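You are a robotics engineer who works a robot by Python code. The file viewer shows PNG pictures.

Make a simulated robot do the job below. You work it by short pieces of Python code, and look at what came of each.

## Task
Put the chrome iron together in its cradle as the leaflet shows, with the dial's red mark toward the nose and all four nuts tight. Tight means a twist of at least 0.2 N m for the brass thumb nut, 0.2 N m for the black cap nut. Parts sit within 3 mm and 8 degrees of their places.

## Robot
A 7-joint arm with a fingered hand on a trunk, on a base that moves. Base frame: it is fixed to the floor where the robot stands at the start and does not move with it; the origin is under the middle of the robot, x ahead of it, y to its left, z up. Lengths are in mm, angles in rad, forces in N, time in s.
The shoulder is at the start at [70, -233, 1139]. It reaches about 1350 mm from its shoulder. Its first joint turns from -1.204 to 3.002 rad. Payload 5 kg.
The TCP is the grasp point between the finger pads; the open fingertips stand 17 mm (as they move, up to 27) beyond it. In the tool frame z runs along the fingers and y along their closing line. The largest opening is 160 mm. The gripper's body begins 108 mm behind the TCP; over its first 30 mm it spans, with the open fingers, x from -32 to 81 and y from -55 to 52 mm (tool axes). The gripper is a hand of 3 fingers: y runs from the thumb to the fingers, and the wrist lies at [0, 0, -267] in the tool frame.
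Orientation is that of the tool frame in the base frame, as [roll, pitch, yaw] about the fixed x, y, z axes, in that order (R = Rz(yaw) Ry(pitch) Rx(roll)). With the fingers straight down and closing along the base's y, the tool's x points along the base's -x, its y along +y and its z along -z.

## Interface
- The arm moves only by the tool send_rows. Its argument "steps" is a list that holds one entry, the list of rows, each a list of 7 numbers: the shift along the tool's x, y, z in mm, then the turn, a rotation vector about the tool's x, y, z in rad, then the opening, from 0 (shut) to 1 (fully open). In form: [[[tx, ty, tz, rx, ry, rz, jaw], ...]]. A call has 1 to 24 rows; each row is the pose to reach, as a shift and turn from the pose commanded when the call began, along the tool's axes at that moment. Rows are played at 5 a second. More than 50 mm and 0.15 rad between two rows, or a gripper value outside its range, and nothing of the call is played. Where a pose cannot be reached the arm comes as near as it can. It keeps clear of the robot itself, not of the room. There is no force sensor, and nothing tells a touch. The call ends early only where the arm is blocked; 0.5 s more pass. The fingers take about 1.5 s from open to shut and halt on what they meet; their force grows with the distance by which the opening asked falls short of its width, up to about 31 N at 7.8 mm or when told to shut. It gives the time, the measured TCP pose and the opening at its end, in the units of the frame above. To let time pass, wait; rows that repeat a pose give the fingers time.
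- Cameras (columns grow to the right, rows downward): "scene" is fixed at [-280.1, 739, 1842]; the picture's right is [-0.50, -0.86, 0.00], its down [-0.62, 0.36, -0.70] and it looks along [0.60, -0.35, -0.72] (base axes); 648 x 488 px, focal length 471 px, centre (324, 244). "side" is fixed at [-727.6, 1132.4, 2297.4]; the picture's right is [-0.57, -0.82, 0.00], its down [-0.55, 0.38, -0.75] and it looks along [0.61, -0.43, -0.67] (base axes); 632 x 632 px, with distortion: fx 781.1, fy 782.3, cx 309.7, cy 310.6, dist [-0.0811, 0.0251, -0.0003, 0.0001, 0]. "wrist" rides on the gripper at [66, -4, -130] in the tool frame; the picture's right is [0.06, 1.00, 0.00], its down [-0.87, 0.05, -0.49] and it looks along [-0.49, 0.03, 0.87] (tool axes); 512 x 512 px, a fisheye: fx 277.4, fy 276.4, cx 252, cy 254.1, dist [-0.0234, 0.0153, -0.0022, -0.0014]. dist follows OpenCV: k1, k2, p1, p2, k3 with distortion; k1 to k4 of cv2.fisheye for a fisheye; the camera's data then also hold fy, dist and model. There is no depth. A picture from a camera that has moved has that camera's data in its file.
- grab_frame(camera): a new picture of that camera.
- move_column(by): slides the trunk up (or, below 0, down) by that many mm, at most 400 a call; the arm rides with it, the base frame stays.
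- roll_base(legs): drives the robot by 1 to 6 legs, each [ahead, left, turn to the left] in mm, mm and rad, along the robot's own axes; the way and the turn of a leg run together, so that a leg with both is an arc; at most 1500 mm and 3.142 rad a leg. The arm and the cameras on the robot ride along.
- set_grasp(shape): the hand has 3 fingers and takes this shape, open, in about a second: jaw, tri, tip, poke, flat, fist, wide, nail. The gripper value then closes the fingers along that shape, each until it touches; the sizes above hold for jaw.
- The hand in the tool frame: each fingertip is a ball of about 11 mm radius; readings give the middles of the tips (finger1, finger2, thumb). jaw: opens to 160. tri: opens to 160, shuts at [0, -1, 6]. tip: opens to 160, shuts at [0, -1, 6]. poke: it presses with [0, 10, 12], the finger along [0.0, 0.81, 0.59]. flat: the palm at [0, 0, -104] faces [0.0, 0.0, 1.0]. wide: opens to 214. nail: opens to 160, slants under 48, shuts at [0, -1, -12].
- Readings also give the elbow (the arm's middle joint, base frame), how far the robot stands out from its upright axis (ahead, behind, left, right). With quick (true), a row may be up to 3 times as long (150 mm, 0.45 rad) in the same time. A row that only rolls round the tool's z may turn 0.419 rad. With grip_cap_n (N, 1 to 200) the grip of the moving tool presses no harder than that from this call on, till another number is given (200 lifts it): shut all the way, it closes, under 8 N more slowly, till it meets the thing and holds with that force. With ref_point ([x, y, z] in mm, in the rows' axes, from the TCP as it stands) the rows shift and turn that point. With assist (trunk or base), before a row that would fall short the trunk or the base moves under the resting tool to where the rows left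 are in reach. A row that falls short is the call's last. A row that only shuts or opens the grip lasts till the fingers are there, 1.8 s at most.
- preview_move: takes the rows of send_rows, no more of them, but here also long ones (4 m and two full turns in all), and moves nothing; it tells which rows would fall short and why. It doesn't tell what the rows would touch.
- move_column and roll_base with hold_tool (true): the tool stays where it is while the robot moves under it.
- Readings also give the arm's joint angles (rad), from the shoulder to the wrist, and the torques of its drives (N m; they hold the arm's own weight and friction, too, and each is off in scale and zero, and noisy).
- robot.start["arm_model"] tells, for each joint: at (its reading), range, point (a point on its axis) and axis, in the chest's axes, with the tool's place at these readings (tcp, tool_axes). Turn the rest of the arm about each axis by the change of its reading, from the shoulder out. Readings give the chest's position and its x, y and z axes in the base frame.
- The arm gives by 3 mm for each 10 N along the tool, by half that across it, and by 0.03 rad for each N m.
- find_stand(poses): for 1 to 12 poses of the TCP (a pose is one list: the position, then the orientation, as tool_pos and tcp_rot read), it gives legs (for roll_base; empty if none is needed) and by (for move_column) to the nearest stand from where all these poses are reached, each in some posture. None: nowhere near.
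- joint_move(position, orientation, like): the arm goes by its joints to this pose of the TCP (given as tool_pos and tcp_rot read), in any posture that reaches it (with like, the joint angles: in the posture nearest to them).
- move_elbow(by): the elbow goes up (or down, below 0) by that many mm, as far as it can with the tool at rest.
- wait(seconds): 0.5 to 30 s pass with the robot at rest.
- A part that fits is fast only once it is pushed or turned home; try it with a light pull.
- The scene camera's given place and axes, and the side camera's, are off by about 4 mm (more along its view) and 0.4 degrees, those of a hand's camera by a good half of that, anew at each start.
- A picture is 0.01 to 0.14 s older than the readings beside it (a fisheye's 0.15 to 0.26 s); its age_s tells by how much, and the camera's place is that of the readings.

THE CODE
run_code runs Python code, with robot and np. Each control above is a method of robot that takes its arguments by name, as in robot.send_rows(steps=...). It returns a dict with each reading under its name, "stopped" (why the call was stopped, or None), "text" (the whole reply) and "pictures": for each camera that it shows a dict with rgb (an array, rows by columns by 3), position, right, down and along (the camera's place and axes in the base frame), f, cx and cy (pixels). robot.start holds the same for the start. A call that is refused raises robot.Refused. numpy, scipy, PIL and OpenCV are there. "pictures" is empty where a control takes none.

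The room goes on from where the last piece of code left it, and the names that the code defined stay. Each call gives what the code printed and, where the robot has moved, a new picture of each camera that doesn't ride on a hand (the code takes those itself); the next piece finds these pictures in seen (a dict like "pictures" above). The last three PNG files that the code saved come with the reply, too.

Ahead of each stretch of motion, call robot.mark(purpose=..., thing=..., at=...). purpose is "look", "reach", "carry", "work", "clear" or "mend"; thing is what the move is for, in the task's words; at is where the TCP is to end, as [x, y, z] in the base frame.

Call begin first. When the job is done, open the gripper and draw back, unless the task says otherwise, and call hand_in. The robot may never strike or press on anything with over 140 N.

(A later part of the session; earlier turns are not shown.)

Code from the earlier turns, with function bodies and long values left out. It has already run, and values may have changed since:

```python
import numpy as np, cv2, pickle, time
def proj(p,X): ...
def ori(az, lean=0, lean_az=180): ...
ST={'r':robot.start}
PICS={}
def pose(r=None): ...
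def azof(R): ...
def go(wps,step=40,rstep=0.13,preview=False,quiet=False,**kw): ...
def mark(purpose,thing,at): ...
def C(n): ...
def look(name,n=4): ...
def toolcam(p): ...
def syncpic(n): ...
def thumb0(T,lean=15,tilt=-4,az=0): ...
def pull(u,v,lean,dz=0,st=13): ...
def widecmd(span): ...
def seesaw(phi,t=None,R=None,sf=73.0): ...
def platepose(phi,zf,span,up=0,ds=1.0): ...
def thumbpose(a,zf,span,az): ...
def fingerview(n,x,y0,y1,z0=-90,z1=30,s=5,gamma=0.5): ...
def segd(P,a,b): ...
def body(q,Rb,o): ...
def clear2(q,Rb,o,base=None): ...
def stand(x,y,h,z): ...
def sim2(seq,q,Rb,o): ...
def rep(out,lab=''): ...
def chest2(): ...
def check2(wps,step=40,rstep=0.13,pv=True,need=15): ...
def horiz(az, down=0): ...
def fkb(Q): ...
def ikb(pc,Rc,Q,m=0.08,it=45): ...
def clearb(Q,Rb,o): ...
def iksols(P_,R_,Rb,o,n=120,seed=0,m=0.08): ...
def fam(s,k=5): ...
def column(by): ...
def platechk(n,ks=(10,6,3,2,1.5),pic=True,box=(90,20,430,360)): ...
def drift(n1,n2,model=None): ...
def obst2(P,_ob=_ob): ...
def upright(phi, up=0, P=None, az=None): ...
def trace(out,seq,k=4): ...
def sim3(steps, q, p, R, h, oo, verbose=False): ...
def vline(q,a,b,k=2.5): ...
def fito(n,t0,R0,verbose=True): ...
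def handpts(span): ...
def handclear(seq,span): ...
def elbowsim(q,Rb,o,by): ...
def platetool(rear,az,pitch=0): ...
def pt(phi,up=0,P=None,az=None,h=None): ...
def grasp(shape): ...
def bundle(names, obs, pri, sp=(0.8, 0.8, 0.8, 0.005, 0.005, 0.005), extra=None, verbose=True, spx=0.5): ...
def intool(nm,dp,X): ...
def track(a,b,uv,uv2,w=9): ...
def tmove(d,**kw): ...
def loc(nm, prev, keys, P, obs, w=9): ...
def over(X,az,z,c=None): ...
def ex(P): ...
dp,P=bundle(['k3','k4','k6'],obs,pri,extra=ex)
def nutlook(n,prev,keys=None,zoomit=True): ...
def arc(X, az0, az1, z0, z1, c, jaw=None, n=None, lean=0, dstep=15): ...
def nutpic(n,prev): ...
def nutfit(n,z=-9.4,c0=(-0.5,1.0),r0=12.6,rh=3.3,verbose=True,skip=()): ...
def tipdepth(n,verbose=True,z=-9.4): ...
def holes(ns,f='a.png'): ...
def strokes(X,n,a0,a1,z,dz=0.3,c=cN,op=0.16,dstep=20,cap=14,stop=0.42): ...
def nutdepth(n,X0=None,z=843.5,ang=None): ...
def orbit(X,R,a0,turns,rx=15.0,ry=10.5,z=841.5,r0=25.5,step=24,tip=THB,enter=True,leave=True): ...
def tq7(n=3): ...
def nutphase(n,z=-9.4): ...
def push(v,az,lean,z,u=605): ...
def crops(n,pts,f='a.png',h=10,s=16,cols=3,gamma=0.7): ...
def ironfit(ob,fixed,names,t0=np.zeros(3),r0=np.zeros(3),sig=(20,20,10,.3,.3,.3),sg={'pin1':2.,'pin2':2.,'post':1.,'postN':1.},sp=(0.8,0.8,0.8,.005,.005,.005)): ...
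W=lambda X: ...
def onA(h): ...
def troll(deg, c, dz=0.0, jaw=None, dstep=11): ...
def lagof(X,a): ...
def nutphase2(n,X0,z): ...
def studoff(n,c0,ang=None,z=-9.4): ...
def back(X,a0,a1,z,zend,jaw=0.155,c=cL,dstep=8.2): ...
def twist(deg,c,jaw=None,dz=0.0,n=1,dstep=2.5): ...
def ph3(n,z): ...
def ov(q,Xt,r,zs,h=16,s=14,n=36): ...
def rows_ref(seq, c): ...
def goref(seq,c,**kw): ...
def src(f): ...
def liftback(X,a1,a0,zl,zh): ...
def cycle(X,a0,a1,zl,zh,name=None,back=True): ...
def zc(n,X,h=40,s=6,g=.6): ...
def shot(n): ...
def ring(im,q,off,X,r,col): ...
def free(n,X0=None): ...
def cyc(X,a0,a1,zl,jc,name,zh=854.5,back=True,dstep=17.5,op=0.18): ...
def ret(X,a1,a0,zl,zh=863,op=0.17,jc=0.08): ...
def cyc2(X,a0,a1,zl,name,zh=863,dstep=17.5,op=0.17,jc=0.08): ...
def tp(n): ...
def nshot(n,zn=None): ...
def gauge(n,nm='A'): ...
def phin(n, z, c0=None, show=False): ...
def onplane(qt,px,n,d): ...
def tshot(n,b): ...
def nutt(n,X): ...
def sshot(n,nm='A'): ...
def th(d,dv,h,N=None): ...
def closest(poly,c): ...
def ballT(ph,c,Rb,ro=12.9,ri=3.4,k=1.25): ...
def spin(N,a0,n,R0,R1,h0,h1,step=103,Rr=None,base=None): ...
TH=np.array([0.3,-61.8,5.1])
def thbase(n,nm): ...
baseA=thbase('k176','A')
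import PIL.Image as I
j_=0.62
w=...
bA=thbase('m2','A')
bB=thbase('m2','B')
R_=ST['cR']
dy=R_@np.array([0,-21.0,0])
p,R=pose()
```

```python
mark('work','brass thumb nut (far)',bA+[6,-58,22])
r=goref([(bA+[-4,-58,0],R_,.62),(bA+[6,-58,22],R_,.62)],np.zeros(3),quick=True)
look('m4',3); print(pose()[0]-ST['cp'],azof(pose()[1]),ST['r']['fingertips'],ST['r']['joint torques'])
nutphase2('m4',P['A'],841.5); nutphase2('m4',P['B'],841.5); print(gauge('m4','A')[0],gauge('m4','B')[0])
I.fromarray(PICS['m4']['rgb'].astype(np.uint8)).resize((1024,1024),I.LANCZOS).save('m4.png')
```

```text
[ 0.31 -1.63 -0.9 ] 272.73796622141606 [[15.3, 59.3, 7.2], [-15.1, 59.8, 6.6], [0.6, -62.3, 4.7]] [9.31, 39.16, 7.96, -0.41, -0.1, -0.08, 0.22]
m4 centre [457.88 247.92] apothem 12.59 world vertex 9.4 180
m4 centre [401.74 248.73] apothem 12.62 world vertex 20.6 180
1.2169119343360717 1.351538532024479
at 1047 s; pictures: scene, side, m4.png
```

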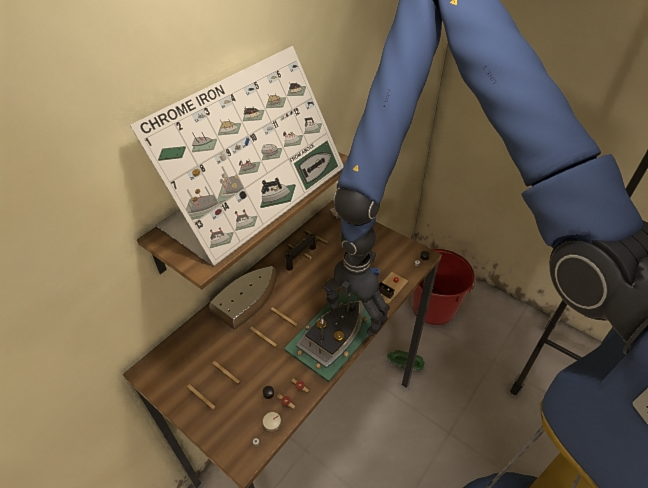

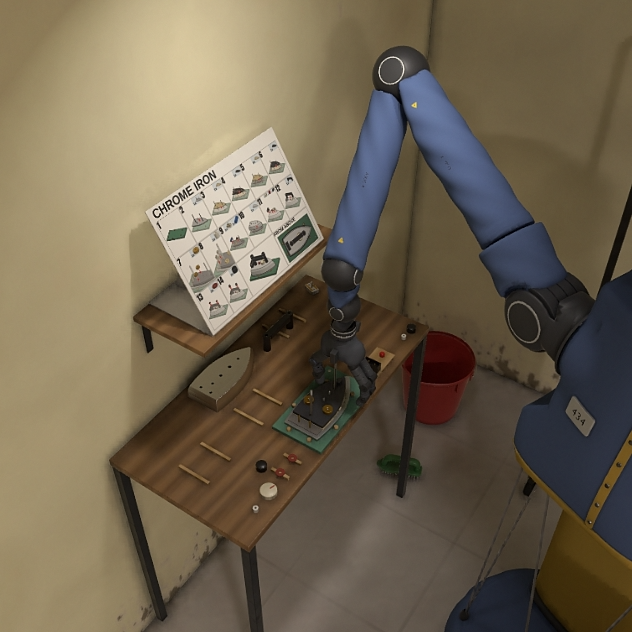

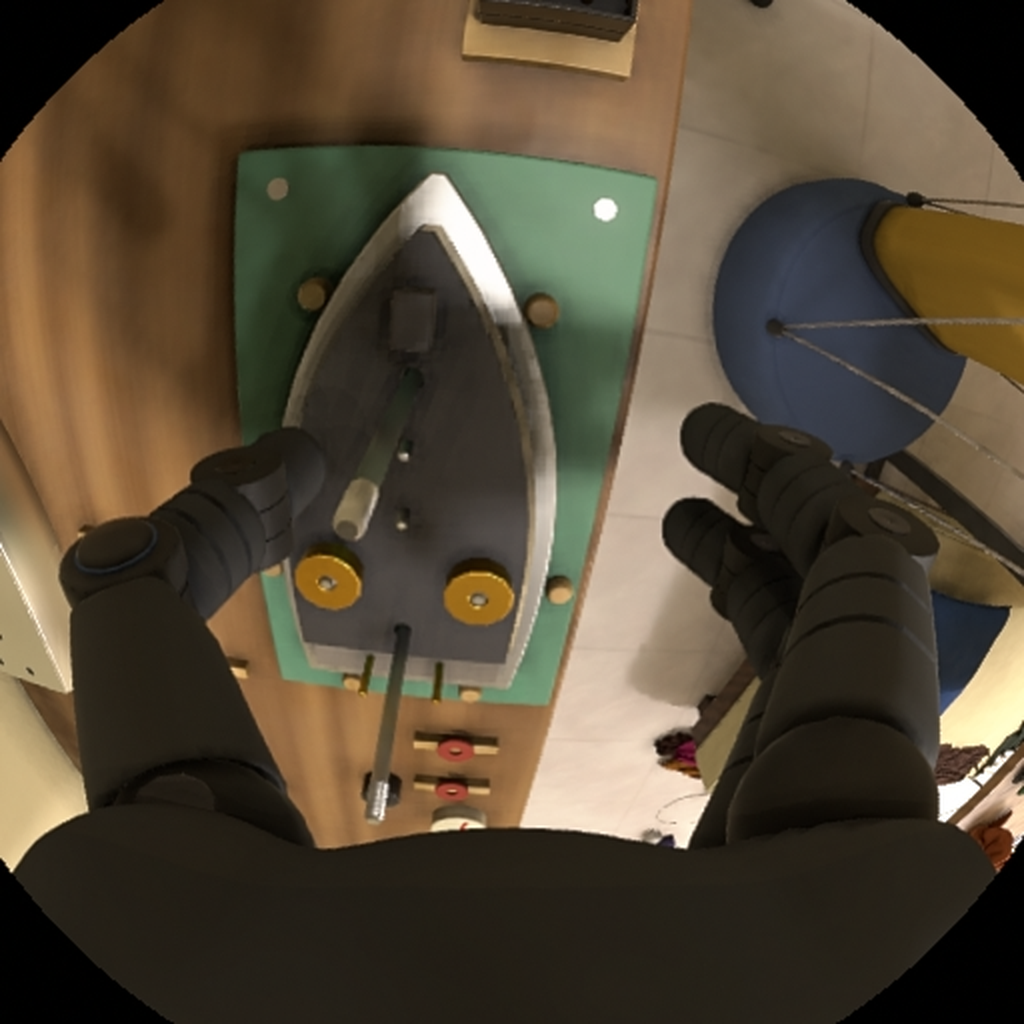

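```python
syncpic('m4'); Bw=ST['cp']+ST['cR']@nutt('m4',np.r_[401.7,248.7,843.2]); print(Bw)
R_=ori(270); TH2=np.array([0.3,-41.0,5.3]); bB=Bw-R_@TH2; print(bB)
print(ST['cp'])
w=[(np.r_[400,222,872],R_,.5),(bB+[22,-18,22],R_,.36),(bB+[12,6,17],R_,.36),(bB+[10,7.5,8],R_,.36),(bB+[10,7.5,-4.5],R_,.36)]
print(check2(w))
mark('work','brass thumb nut (near)',w[-1][0])
go(w,quiet=True)
look('m5',2); p,R=pose(); print(p-bB, azof(R),ST['r']['fingertips'],ST['r']['joint torques'])
I.fromarray(PICS['m5']['rgb'].astype(np.uint8)).resize((1024,1024),I.LANCZOS).save('m5.png')
print(R@np.array(ST['r']['fingertips'][2])+p-Bw)
```

```text
[401.69 248.29 841.69]
[360.69 248.59 846.99]
[400.35 188.48 868.6 ]
sim q [-0.13  2.04 -0.61  2.41 -0.72 -0.16  0.23] elb [ 464.  -11. 1522.] err 0.0 {'studs': 29} margin 0.09 j4
5 rows: every row is in reach
True
[10.95 10.77  0.31] 270.3315434818666 [[15.0, 39.3, -3.5], [-14.9, 39.4, -4.1], [0.1, -43.4, -7.2]] [9.49, 31.06, 4.79, 3.41, 0.99, 1.9, 0.21]
[13.17 11.23 13.78]
at 1049 s; pictures: scene, side, m5.png
```

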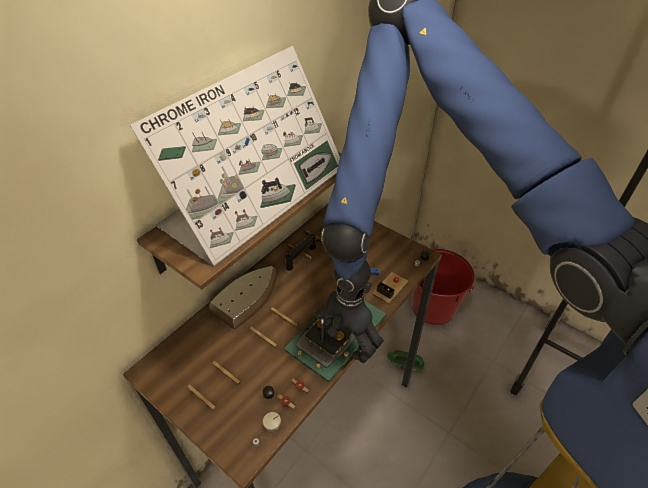

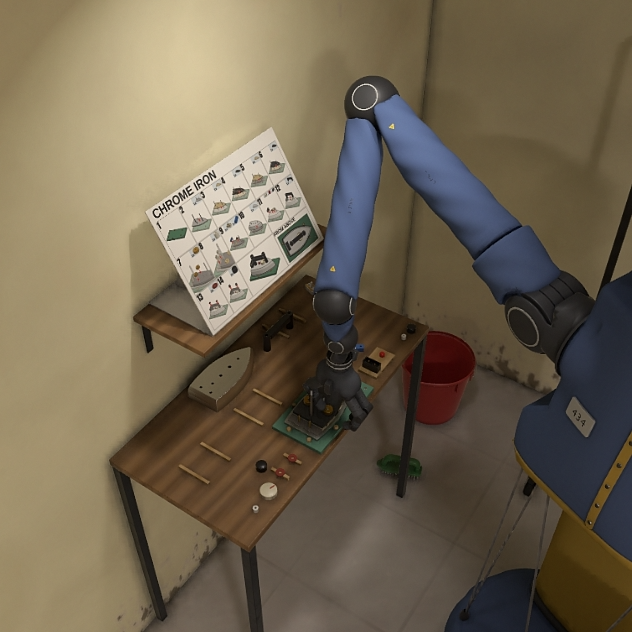

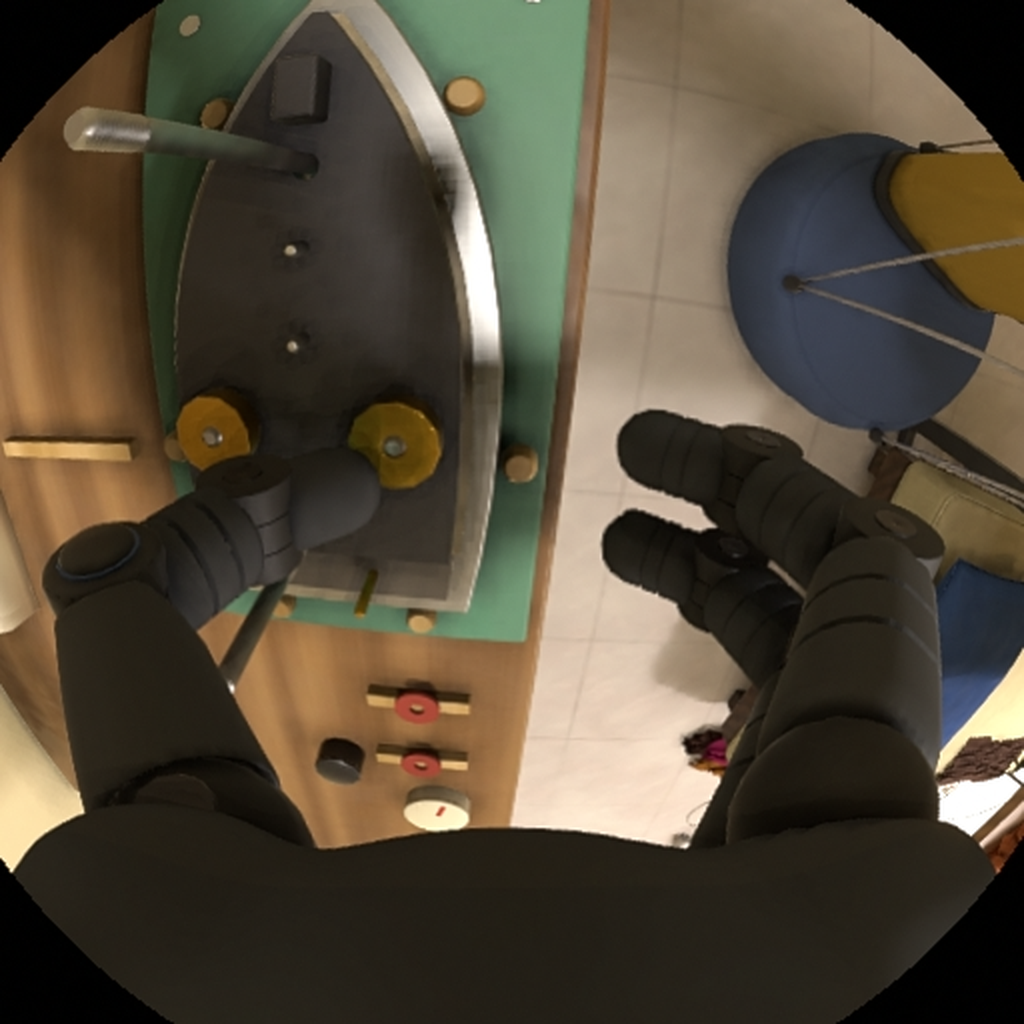

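```python
q=toolcam(PICS['m5'])
im=cv2.resize(PICS['m5']['rgb'].astype(np.uint8),(1024,1024),interpolation=cv2.INTER_CUBIC)
im=np.clip((im/255.)**0.6*255,0,255).astype(np.uint8).copy()
def ball(c,r,col):
    c=np.array(c,float); d=c-q['position']; d/=np.linalg.norm(d); e1=np.cross(d,[0,0,1]); e1/=np.linalg.norm(e1); e2=np.cross(d,e1)
    for a in np.radians(np.arange(0,360,10)):
        x=proj(q,c+r*(np.cos(a)*e1+np.sin(a)*e2)); cv2.circle(im,(int(x[0]*2+0.5),int(x[1]*2+0.5)),1,col,-1)
ball([0.1,-43.4,-7.2],11.5,(255,0,0)); ball([0.1,-43.4,5],11.5,(0,255,0)); ball([15,39.3,-3.5],10.5,(255,0,0)); ball([15,39.3,6],10.5,(0,255,0))
I.fromarray(im[330:650,150:790]).resize((1280,640)).save('m5b.png'); print(ST['r']['opening'])
```

```text
Traceback (most recent call last):
  File "code403", line 8, in <module>
    ball([0.1,-43.4,-7.2],11.5,(255,0,0)); ball([0.1,-43.4,5],11.5,(0,255,0)); ball([15,39.3,-3.5],10.5,(255,0,0)); ball([15,39.3,6],10.5,(0,255,0))
    ~~~~^^^^^^^^^^^^^^^^^^^^^^^^^^^^^^^^^
  File "code403", line 7, in ball
    x=proj(q,c+r*(np.cos(a)*e1+np.sin(a)*e2)); cv2.circle(im,(int(x[0]*2+0.5),int(x[1]*2+0.5)),1,col,-1)
                                                              ~~~^^^^^^^^^^^^
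TypeError: only length-1 arrays can be converted to Python scalars
at 1049 s; pictures: none, as the robot has not moved
```

```python
def ball(im,q,c,r,col,s=2):
    c=np.array(c,float); d=c-q['position']; d/=np.linalg.norm(d); e1=np.cross(d,[0,0.1,1]); e1/=np.linalg.norm(e1); e2=np.cross(d,e1)
    for a in np.radians(np.arange(0,360,10)):
        x=np.ravel(proj(q,c+r*(np.cos(a)*e1+np.sin(a)*e2))); cv2.circle(im,(int(x[0]*s+s/2),int(x[1]*s+s/2)),1,col,-1)
ball(im,q,[0.1,-43.4,-7.2],11.5,(255,0,0)); ball(im,q,[0.1,-43.4,5],11.5,(0,255,0)); ball(im,q,[15,39.3,-3.5],10.5,(255,0,0)); ball(im,q,[15,39.3,6],10.5,(0,255,0))
I.fromarray(im[330:650,150:790]).resize((1280,640)).save('m5b.png'); print(ST['r']['opening'])
```

```text
57.1
at 1049 s; pictures: m5b.png
```

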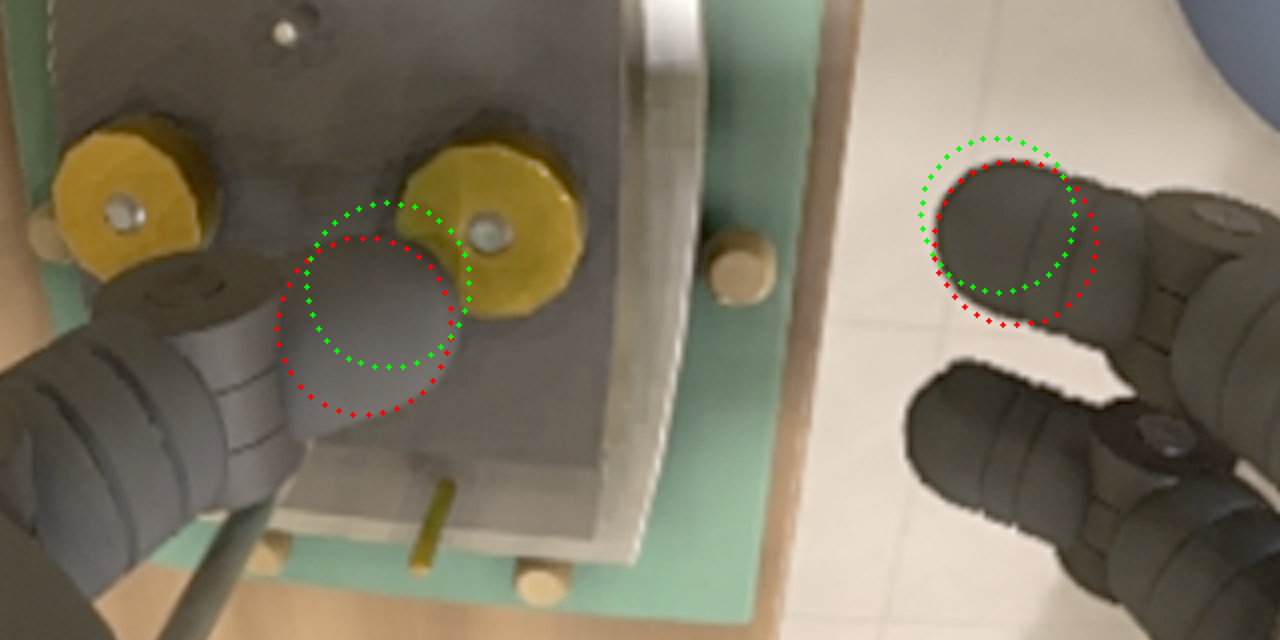

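```python
R_=ori(262); bB=Bw-R_@TH; print(bB)
w=[(ST['cp']+[-6,-5,16],ori(268),.42),(bB+[11,4,19],R_,.62)]
print(check2(w+[(bB+[11,5,-4],R_,.62),(bB+[-4,-50,0],R_,.62)]))
mark('mend','brass thumb nut (near)',w[-1][0])
go(w,quiet=True)
look('m6',2); p,R=pose(); print(p-bB, azof(R),ST['r']['fingertips'],ST['r']['joint torques'])
I.fromarray(PICS['m6']['rgb'].astype(np.uint8)).resize((1024,1024),I.LANCZOS).save('m6.png')
nutphase2('m6',P['A'],841.5); nutphase2('m6',P['B'],841.5)
```

```text
[340.54 257.18 846.79]
sim q [ 0.12  2.02 -0.87  2.49 -0.75 -0.22  0.31] elb [ 441.  -68. 1515.] err 2.8 {'studs': 40} margin 0.02 j4
5 rows: every row is in reach
True
[10.73  7.72 18.11] 261.9663596729566 [[14.9, 59.5, 5.2], [-14.8, 60.4, 6.8], [0.2, -61.3, 4.5]] [14.73, 37.45, 8.64, 0.56, 0.03, 0.01, 0.2]
m6 centre [457.66 249.94] apothem 12.52 world vertex 8.8 151
m6 centre [401.52 250.63] apothem 12.49 world vertex 19.2 145
at 1051 s; pictures: scene, side, m6.png
```

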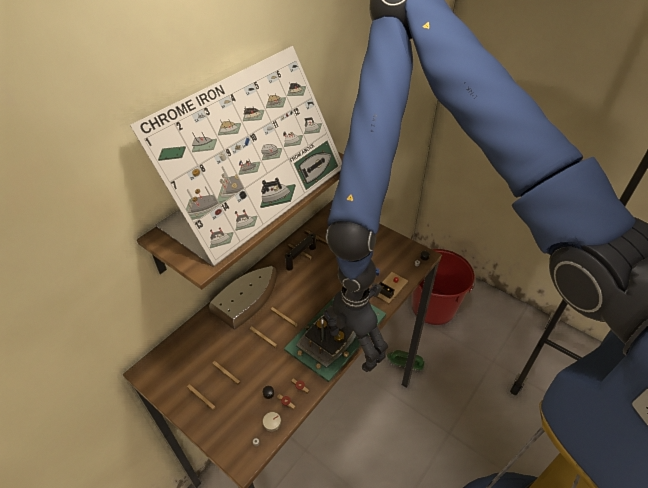

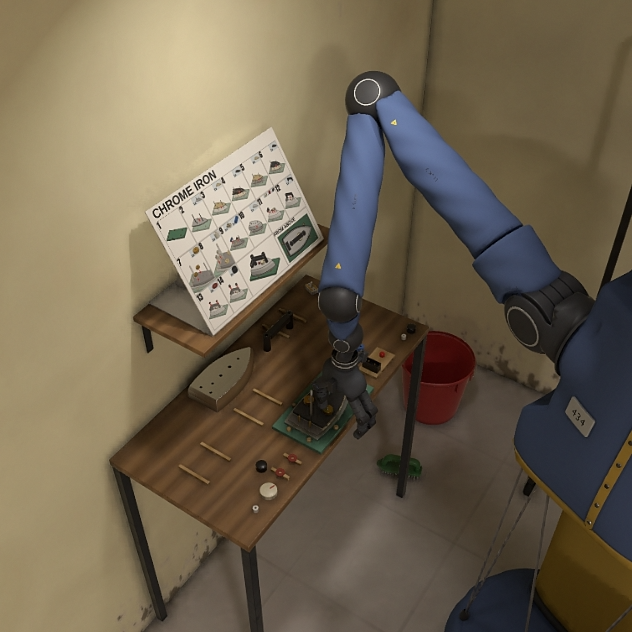

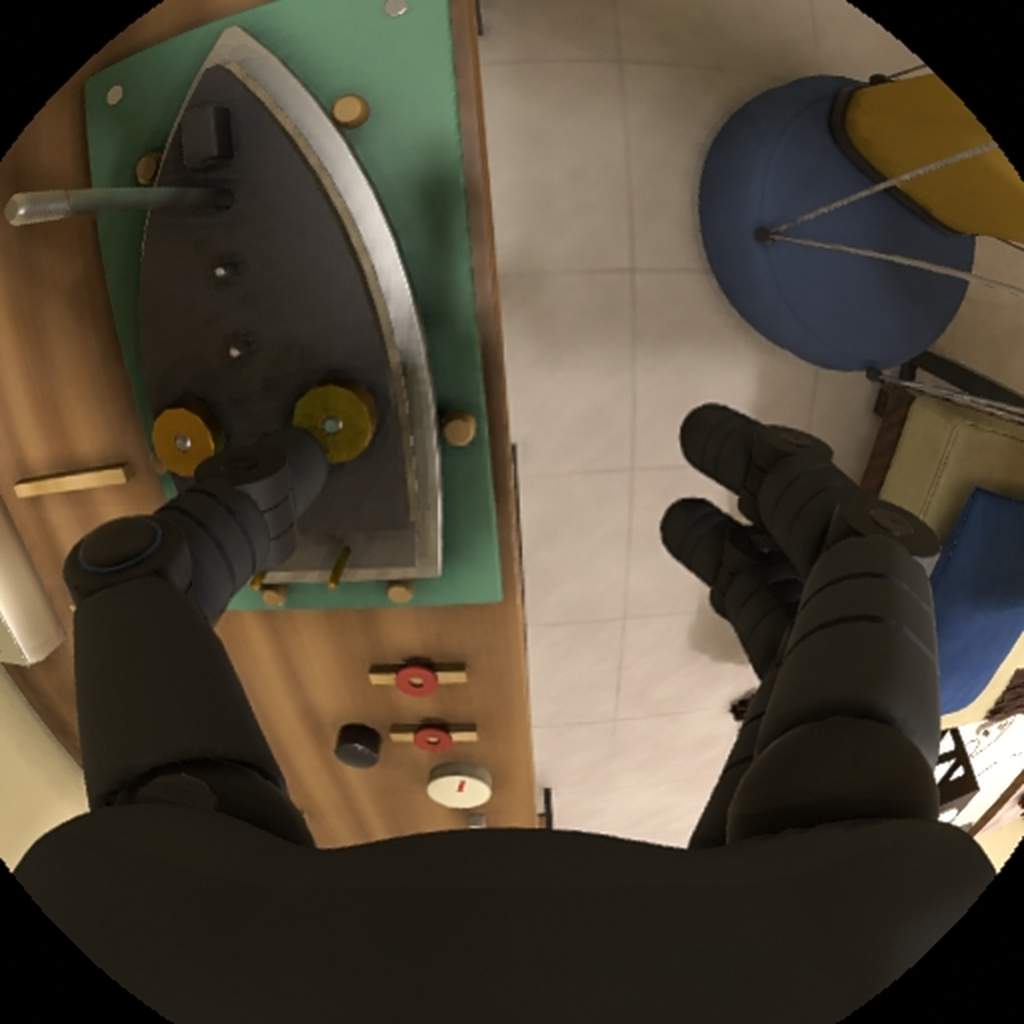

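```python
syncpic('m6'); R_=ST['cR'].copy(); Y=nutt('m6',np.r_[401.5,250.6,843.2]); bB=ST['cp']+R_@(Y-np.array([0.2,-61.5,4.8])); print(bB,ST['cp']-bB)
mark('work','brass thumb nut (near)',bB+[4,-48,22])
go([(bB+[10.5,6.5,7],R_,.62),(bB+[10.5,6.5,-3.5],R_,.62)],quiet=True)
p,R=pose(); print(p-bB, azof(R),ST['r']['fingertips'],ST['r']['joint torques'])
r=goref([(bB+[-4,-50,0],R_,.62),(bB+[4,-48,22],R_,.62)],np.zeros(3),quick=True)
look('m7',3); print(pose()[0]-ST['cp'],azof(pose()[1]),ST['r']['fingertips'],ST['r']['joint torques'])
nutphase2('m7',P['A'],841.5); nutphase2('m7',P['B'],841.5); print(gauge('m7','A')[0],gauge('m7','B')[0])
I.fromarray(PICS['m7']['rgb'].astype(np.uint8)).resize((1024,1024),I.LANCZOS).save('m7.png')
```

```text
[340.98 259.88 846.4 ] [10.29  5.02 18.5 ]
[11.35  6.65  6.9 ] 262.1382470114959 [[14.9, 59.5, 5.2], [-14.8, 60.4, 6.8], [-0.5, -61.3, 4.2]] [6.65, 27.47, 1.95, -0.19, 0.37, 1.78, 0.18]
[-0.36  2.4   0.5 ] 261.90906389344354 [[14.9, 59.5, 5.2], [-14.8, 60.4, 6.8], [-0.4, -60.6, 5.3]] [10.81, 37.91, 7.26, 0.02, -0.11, 0.1, 0.06]
m7 centre [454.15 254.  ] apothem 12.83 world vertex 27.2 75
m7 centre [400.31 250.35] apothem 12.54 world vertex 13.3 180
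0.04294428743162902 -0.11289356767731024
at 1054 s; pictures: scene, side, m7.png
```

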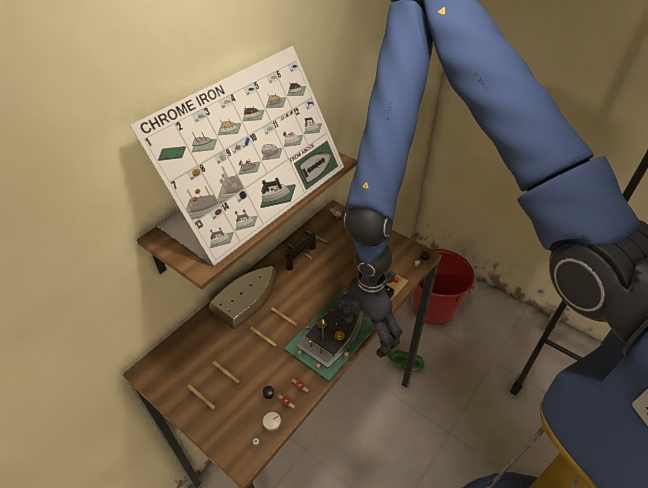

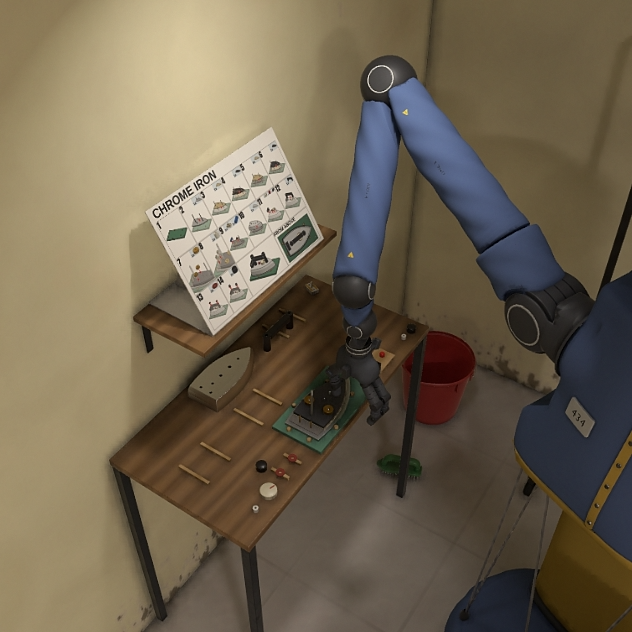

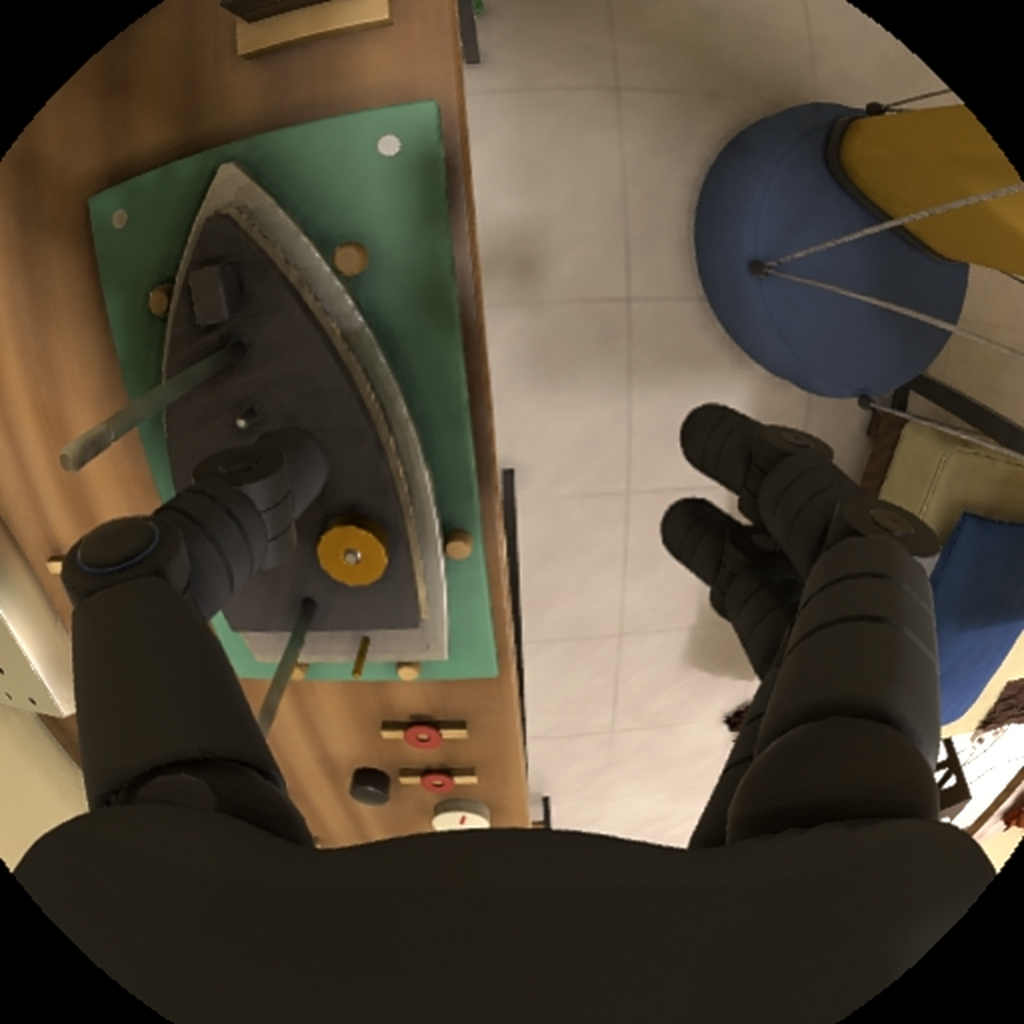

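```python
syncpic('m7'); R_=ST['cR'].copy(); Y=nutt('m7',np.r_[400.3,250.4,843.2]); bB=ST['cp']+R_@(Y-np.array([0.0,-61.2,4.8])); print(bB,ST['cp']-bB)
mark('work','brass thumb nut (near)',bB+[4,-48,22])
go([(bB+[11,4,19],R_,.62),(bB+[11,6.5,7],R_,.62),(bB+[11,6.5,-3.5],R_,.62)],quiet=True)
look('m8',2); p,R=pose(); print(p-bB, azof(R),ST['r']['fingertips'],ST['r']['joint torques'])
im=cv2.resize(PICS['m8']['rgb'].astype(np.uint8),(1024,1024),interpolation=cv2.INTER_CUBIC)
im=np.clip((im/255.)**0.6*255,0,255).astype(np.uint8).copy()
q=C('m8')
for X in [np.r_[428,280.5,z] for z in np.linspace(832,920,12)]:
    x=np.ravel(proj(q,X)); cv2.circle(im,(int(x[0]*2+1),int(x[1]*2+1)),2,(255,0,0),-1)
I.fromarray(im).save('m8.png')
```

```text
[339.11 258.83 846.46] [  5.5  -44.55  22.44]
[12.13  2.97  7.14] 262.0809512319828 [[14.9, 59.5, 5.2], [-14.8, 60.4, 6.8], [0.3, -61.9, 4.1]] [6.47, 28.31, 3.22, -1.42, 0.94, 1.04, 0.07]
at 1055 s; pictures: scene, side, m8.png
```

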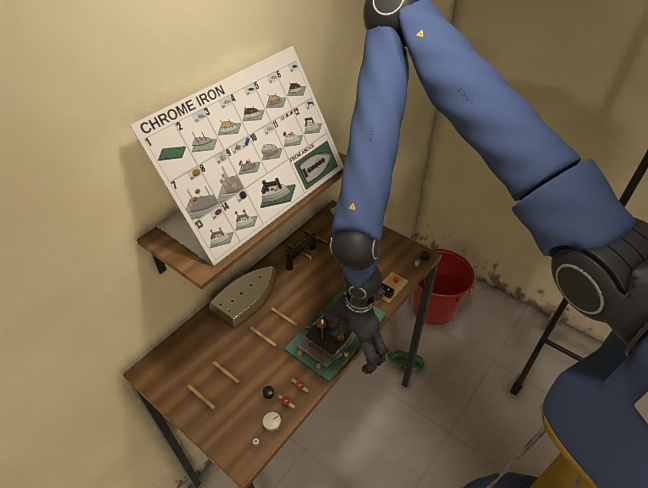

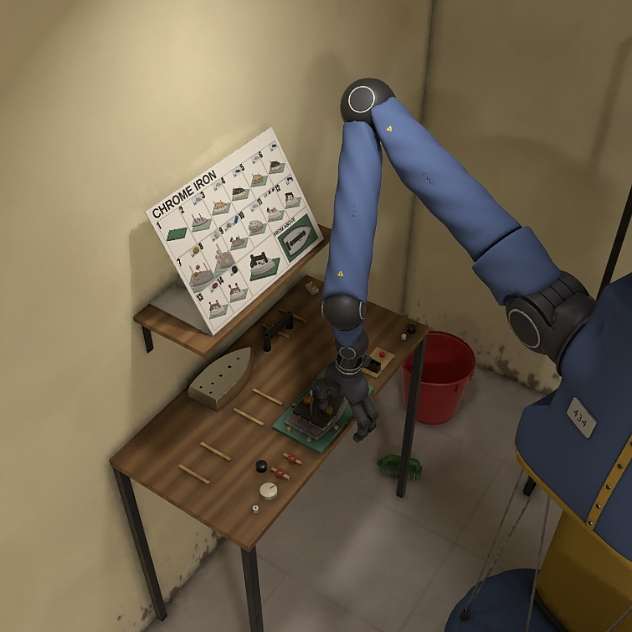

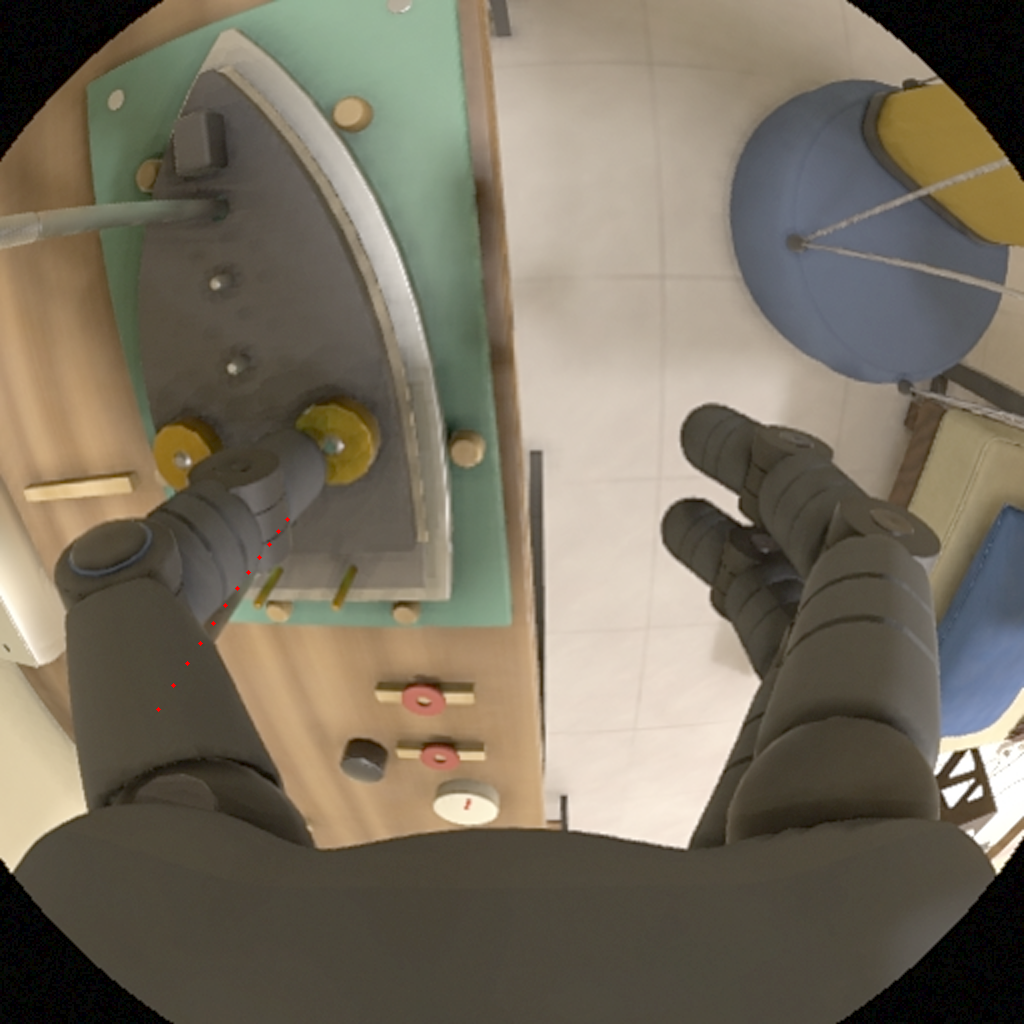

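```python
r=goref([(bB+[0,-48,-2],R_,.62),(bB+[12,-44,22],R_,.62)],np.zeros(3),quick=True)
look('m9',3); print(pose()[0]-ST['cp'],azof(pose()[1]),ST['r']['fingertips'],ST['r']['joint torques'])
nutphase2('m9',P['B'],841.5); print(gauge('m9','B')[0])
I.fromarray(PICS['m9']['rgb'].astype(np.uint8)).resize((1024,1024),I.LANCZOS).save('m9.png')
```

```text
[ 0.43 -2.6   0.44] 262.02365545246965 [[14.9, 59.5, 5.2], [-14.8, 60.4, 6.8], [-0.1, -61.0, 4.9]] [11.13, 37.51, 7.58, 0.37, -0.1, 0.08, 0.13]
m9 centre [401.4  251.35] apothem 12.64 world vertex 14.7 180
0.39445875505921174
at 1057 s; pictures: scene, side, m9.png
```

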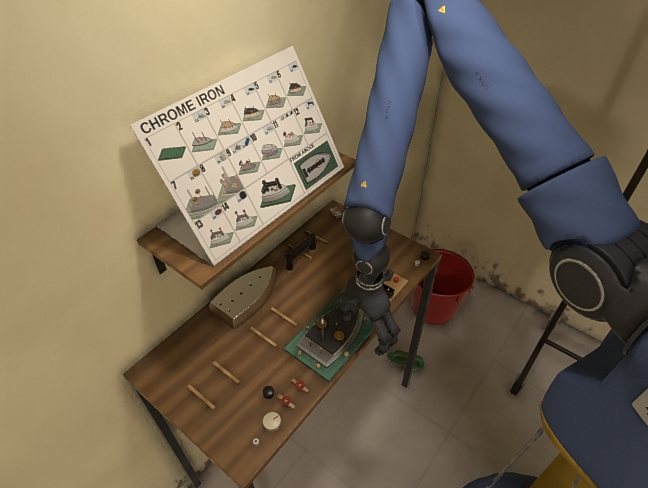

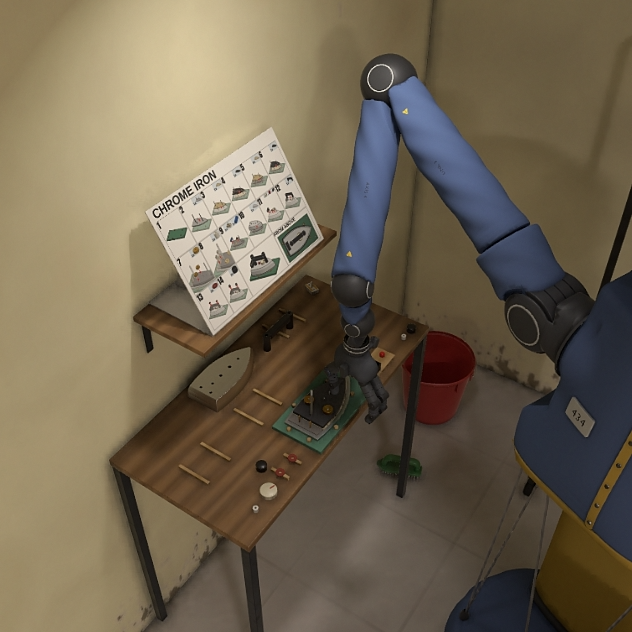

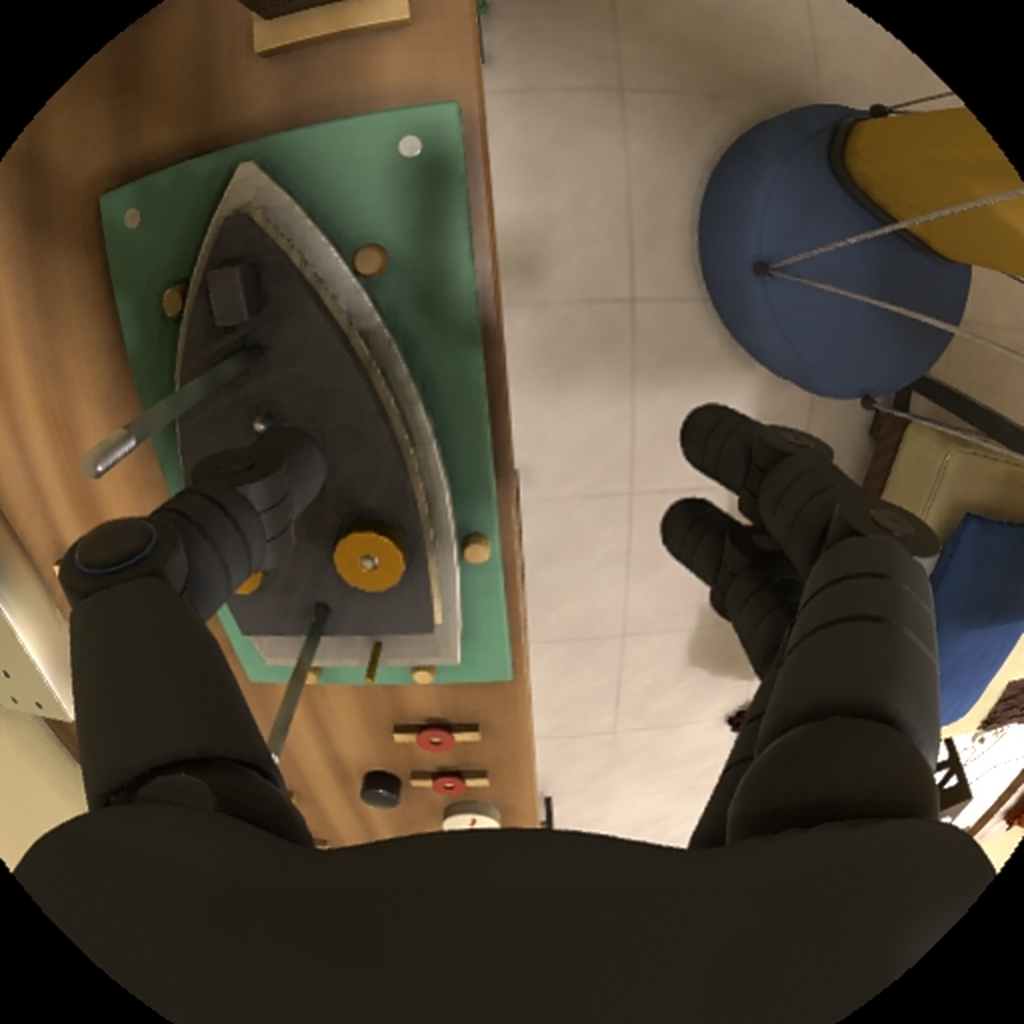

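```python
syncpic('m9'); R_=ST['cR'].copy(); Y=nutt('m9',np.r_[401.4,251.3,843.2]); bB=ST['cp']+R_@(Y-np.array([0.0,-61.2,4.8])); print(bB,ST['cp']-bB)
w=[(bB+[12.5,-4,19],R_,.62),(bB+[12.5,-1,7],R_,.62),(bB+[12.5,-1,-3.5],R_,.62)]
w2=[(bB+[-9,-44,-2],R_,.62),(bB+[6,-44,22],R_,.62)]
ok=check2(w+w2)
if ok:
    mark('work','brass thumb nut (near)',w2[-1][0])
    go(w,quiet=True); p,R=pose(); print(p-bB, azof(R),ST['r']['fingertips'],ST['r']['joint torques'])
    r=goref(w2,np.zeros(3),quick=True)
    look('m10',3); print(pose()[0]-ST['cp'],azof(pose()[1]),ST['r']['fingertips'],ST['r']['joint torques'])
    nutphase2('m10',P['B'],841.5); print(gauge('m10','B')[0])
    I.fromarray(PICS['m10']['rgb'].astype(np.uint8)).resize((1024,1024),I.LANCZOS).save('m10.png')
```

```text
[340.35 259.62 846.53] [ 11.2  -47.38  22.37]
sim q [-0.27  2.28 -0.73  2.49 -0.38 -0.17  0.34] elb [ 423.   72. 1622.] err 6.1 {'studs': 40} margin 0.02 j4
7 rows: every row is in reach
[14.65  0.51 -1.03] 261.56528921636504 [[14.9, 59.5, 5.2], [-14.8, 60.4, 6.8], [0.0, -64.8, 4.0]] [11.45, 31.7, 6.32, 1.24, 0.58, 1.35, -0.05]
[-1.6   0.11 -2.73] 262.0809512319828 [[14.9, 59.5, 5.2], [-14.8, 60.4, 6.8], [-0.1, -60.5, 4.5]] [11.68, 37.41, 7.26, 0.45, 0.01, 0.07, 0.1]
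m10 centre [398.63 250.05] apothem 12.54 world vertex 24.7 180
0.43421398519578597
at 1060 s; pictures: scene, side, m10.png
```

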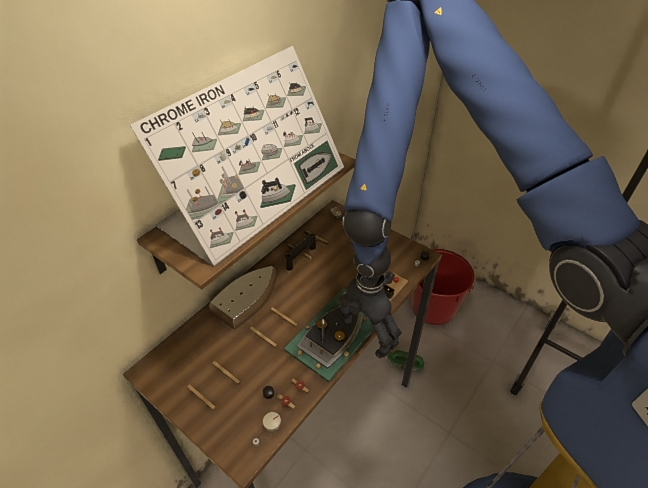

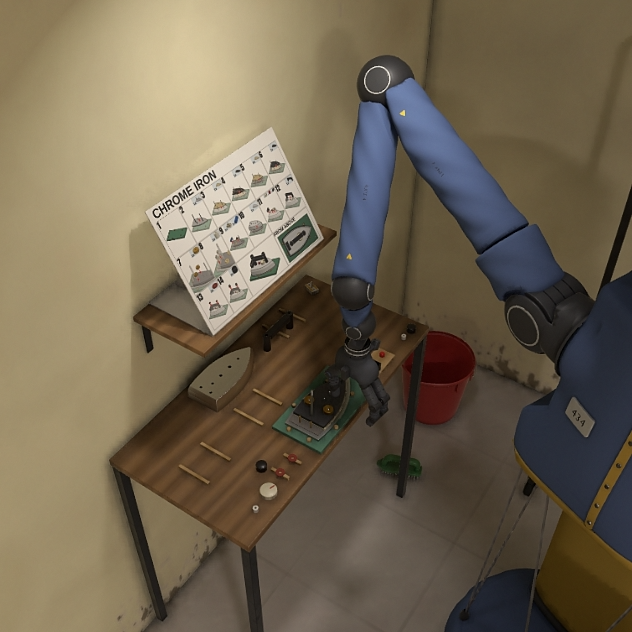

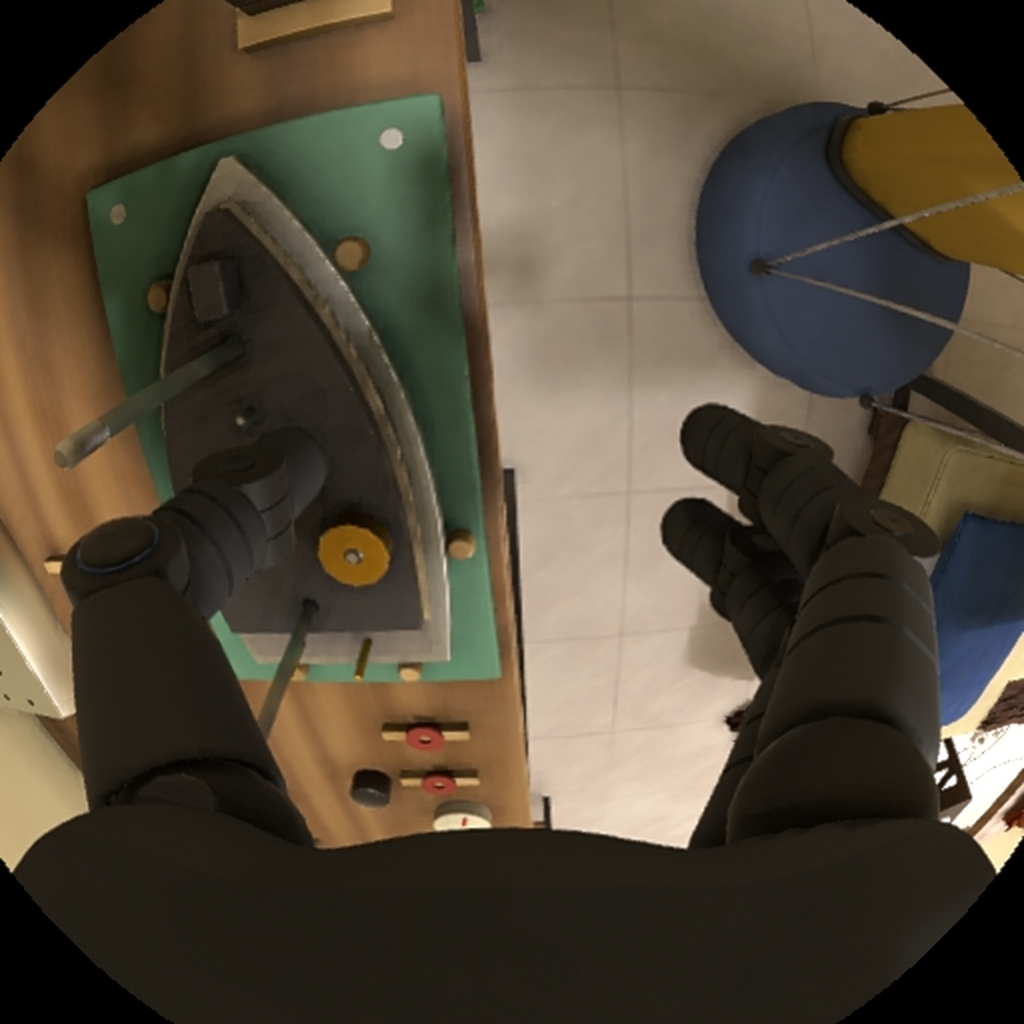

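```python
import io,contextlib
def ph2(n,X0):
    s=io.StringIO()
    with contextlib.redirect_stdout(s):
        try: nutphase2(n,X0,841.5)
        except Exception as e: return '   -   '
    t=s.getvalue().split(); 
    return '%5s(%3s)'%(t[-2],t[-1]) if int(t[-1])>=140 else '   -      '
for i in range(120,177):
    n='k%d'%i; p,R=tp(n); t=np.array(PICS[n]['tips'])
    print(n,'p',p.round(0),'az %.0f'%azof(R),'gap %.0f tz %.0f'%(t[0,1]-t[2,1],t[2,2]),'A',ph2(n,P['A']),'B',ph2(n,P['B']))
ims=[]
for n in ['f5','f6','f7','f8','f9','g0','g1','g2','g3','g4','g5','g6','g7','g8','g9','h0','h1','h2','h3','h4']:
    im=cv2.resize(PICS[n]['rgb'].astype(np.uint8),(300,300),interpolation=cv2.INTER_AREA); cv2.putText(im,n,(5,20),0,0.7,(255,255,0),2); ims.append(im)
I.fromarray(np.vstack([np.hstack(ims[i:i+5]) for i in range(0,20,5)])).save('sheet.png')
```

```text
k120 p [457. 254. 851.] az 2 gap 37 tz 4 A    -       B   2.7(180)
k121 p [457. 254. 851.] az 352 gap 37 tz 5 A    -       B   1.3(177)
k122 p [459. 255. 851.] az 342 gap 29 tz 3 A    -       B   0.7(180)
k123 p [460. 253. 850.] az 331 gap 31 tz 3 A    -       B   4.3(160)
k124 p [461. 254. 851.] az 322 gap 32 tz 4 A    -       B    -      
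k125 p [463. 254. 850.] az 311 gap 22 tz 2 A    -       B    -      
k126 p [462. 251. 849.] az 302 gap 31 tz 4 A    -       B    -      
k127 p [459. 249. 851.] az 302 gap 50 tz 5 A  27.0(180) B    -      
k128 p [460. 247. 848.] az 300 gap 60 tz -14 A  27.2(180) B    -      
k129 p [457. 251. 846.] az 18 gap 60 tz -14 A  27.1(180) B   5.2(180)
k130 p [455. 251. 833.] az 19 gap 52 tz -15 A  26.6(180) B   4.2(171)
k131 p [456. 252. 831.] az 18 gap 36 tz -13 A    -       B   3.0(171)
k132 p [455. 253. 835.] az 18 gap 31 tz -13 A    -       B   1.3(172)
k133 p [458. 253. 836.] az 18 gap 55 tz -12 A  15.0(180) B   1.5(176)
k134 p [456. 253. 831.] az 18 gap 30 tz -13 A    -       B   1.4(167)
k135 p [456. 253. 832.] az 12 gap 29 tz -15 A    -       B   2.9(180)
k136 p [457. 254. 831.] az 5 gap 26 tz -14 A    -       B   4.4(180)
k137 p [458. 254. 830.] az 359 gap 24 tz -14 A    -       B   4.5(180)
k138 p [459. 253. 831.] az 354 gap 25 tz -13 A    -       B   4.8(177)
k139 p [459. 254. 831.] az 348 gap 23 tz -14 A    -       B   2.8(173)
k140 p [460. 252. 832.] az 343 gap 24 tz -14 A    -       B   1.5(168)
k141 p [462. 254. 831.] az 343 gap 50 tz -14 A  11.5(180) B   4.7(179)
k142 p [456. 253. 837.] az 20 gap 49 tz -13 A  14.8(180) B   3.1(160)
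k143 p [453. 253. 833.] az 20 gap 44 tz -12 A  13.3(180) B   4.8(161)
k144 p [454. 257. 830.] az 18 gap 30 tz -16 A    -       B   2.9(164)
k145 p [454. 257. 830.] az 16 gap 29 tz -16 A    -       B   1.0(167)
k146 p [455. 258. 829.] az 12 gap 27 tz -15 A    -       B   3.3(178)
k147 p [457. 255. 831.] az 10 gap 46 tz -14 A  13.1(180) B   5.4(175)
k148 p [457. 255. 834.] az 1 gap 49 tz -14 A  13.3(180) B   6.8(180)
k149 p [455. 256. 832.] az 1 gap 30 tz -12 A    -       B   4.4(180)
k150 p [456. 255. 831.] az 359 gap 27 tz -16 A    -       B   2.9(180)
k151 p [455. 254. 830.] az 356 gap 27 tz -16 A    -       B   3.4(180)
k152 p [455. 255. 830.] az 354 gap 28 tz -15 A    -       B   4.3(180)
k153 p [455. 254. 835.] az 20 gap 47 tz -13 A  17.6(180) B   6.3(159)
k154 p [455. 254. 832.] az 20 gap 43 tz -12 A  17.0(180) B   6.6(166)
k155 p [455. 252. 834.] az 20 gap 42 tz -12 A  16.8(180) B   4.8(167)
k156 p [452. 255. 832.] az 19 gap 36 tz -14 A    -       B   2.9(170)
k157 p [458. 257. 840.] az 352 gap 49 tz -13 A  11.5(180) B   3.0(174)
k158 p [455. 252. 832.] az 358 gap 31 tz -12 A    -       B   4.0(179)
k159 p [455. 253. 831.] az 6 gap 29 tz -14 A    -       B   5.5(180)
k160 p [427. 254. 862.] az 270 gap 122 tz 5 A  26.6(180) B   5.5(180)
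k161 p [419. 258. 847.] az 270 gap 122 tz 5 A  24.7(180) B   5.5(180)
k162 p [417. 258. 846.] az 270 gap 123 tz 5 A  26.8(180) B   5.1(180)
k163 p [413. 257. 847.] az 270 gap 122 tz 5 A   6.5(161) B   4.9(180)
k164 p [414. 255. 846.] az 270 gap 122 tz 5 A  12.5(149) B   4.9(180)
k165 p [411. 252. 846.] az 270 gap 123 tz 6 A  29.2(145) B   6.6(180)
k166 p [411. 248. 847.] az 270 gap 124 tz 4 A  26.8(144) B   8.3(180)
k167 p [411. 246. 847.] az 270 gap 124 tz 4 A  18.6(144) B   8.8(180)
k168 p [409. 257. 847.] az 271 gap 123 tz 4 A  11.3(142) B  20.5(180)
k169 p [408. 258. 844.] az 271 gap 125 tz 4 A  12.5(142) B  19.5(180)
k170 p [399. 191. 864.] az 270 gap 121 tz 6 A   9.4(180) B  19.7(180)
k171 p [414. 249. 848.] az 270 gap 123 tz 6 A  15.0(160) B  22.6(180)
k172 p [412. 255. 847.] az 270 gap 122 tz 5 A   1.6(146) B  21.0(180)
k173 p [387. 240. 848.] az 264 gap 120 tz 5 A    -       B  21.3(180)
k174 p [423. 240. 864.] az 271 gap 121 tz 5 A  12.8(180) B  21.2(180)
k175 p [414. 263. 848.] az 272 gap 121 tz 5 A   6.7(171) B  21.2(180)
k176 p [421. 264. 848.] az 271 gap 121 tz 5 A   7.3(180) B  22.6(180)
at 1060 s; pictures: sheet.png
```

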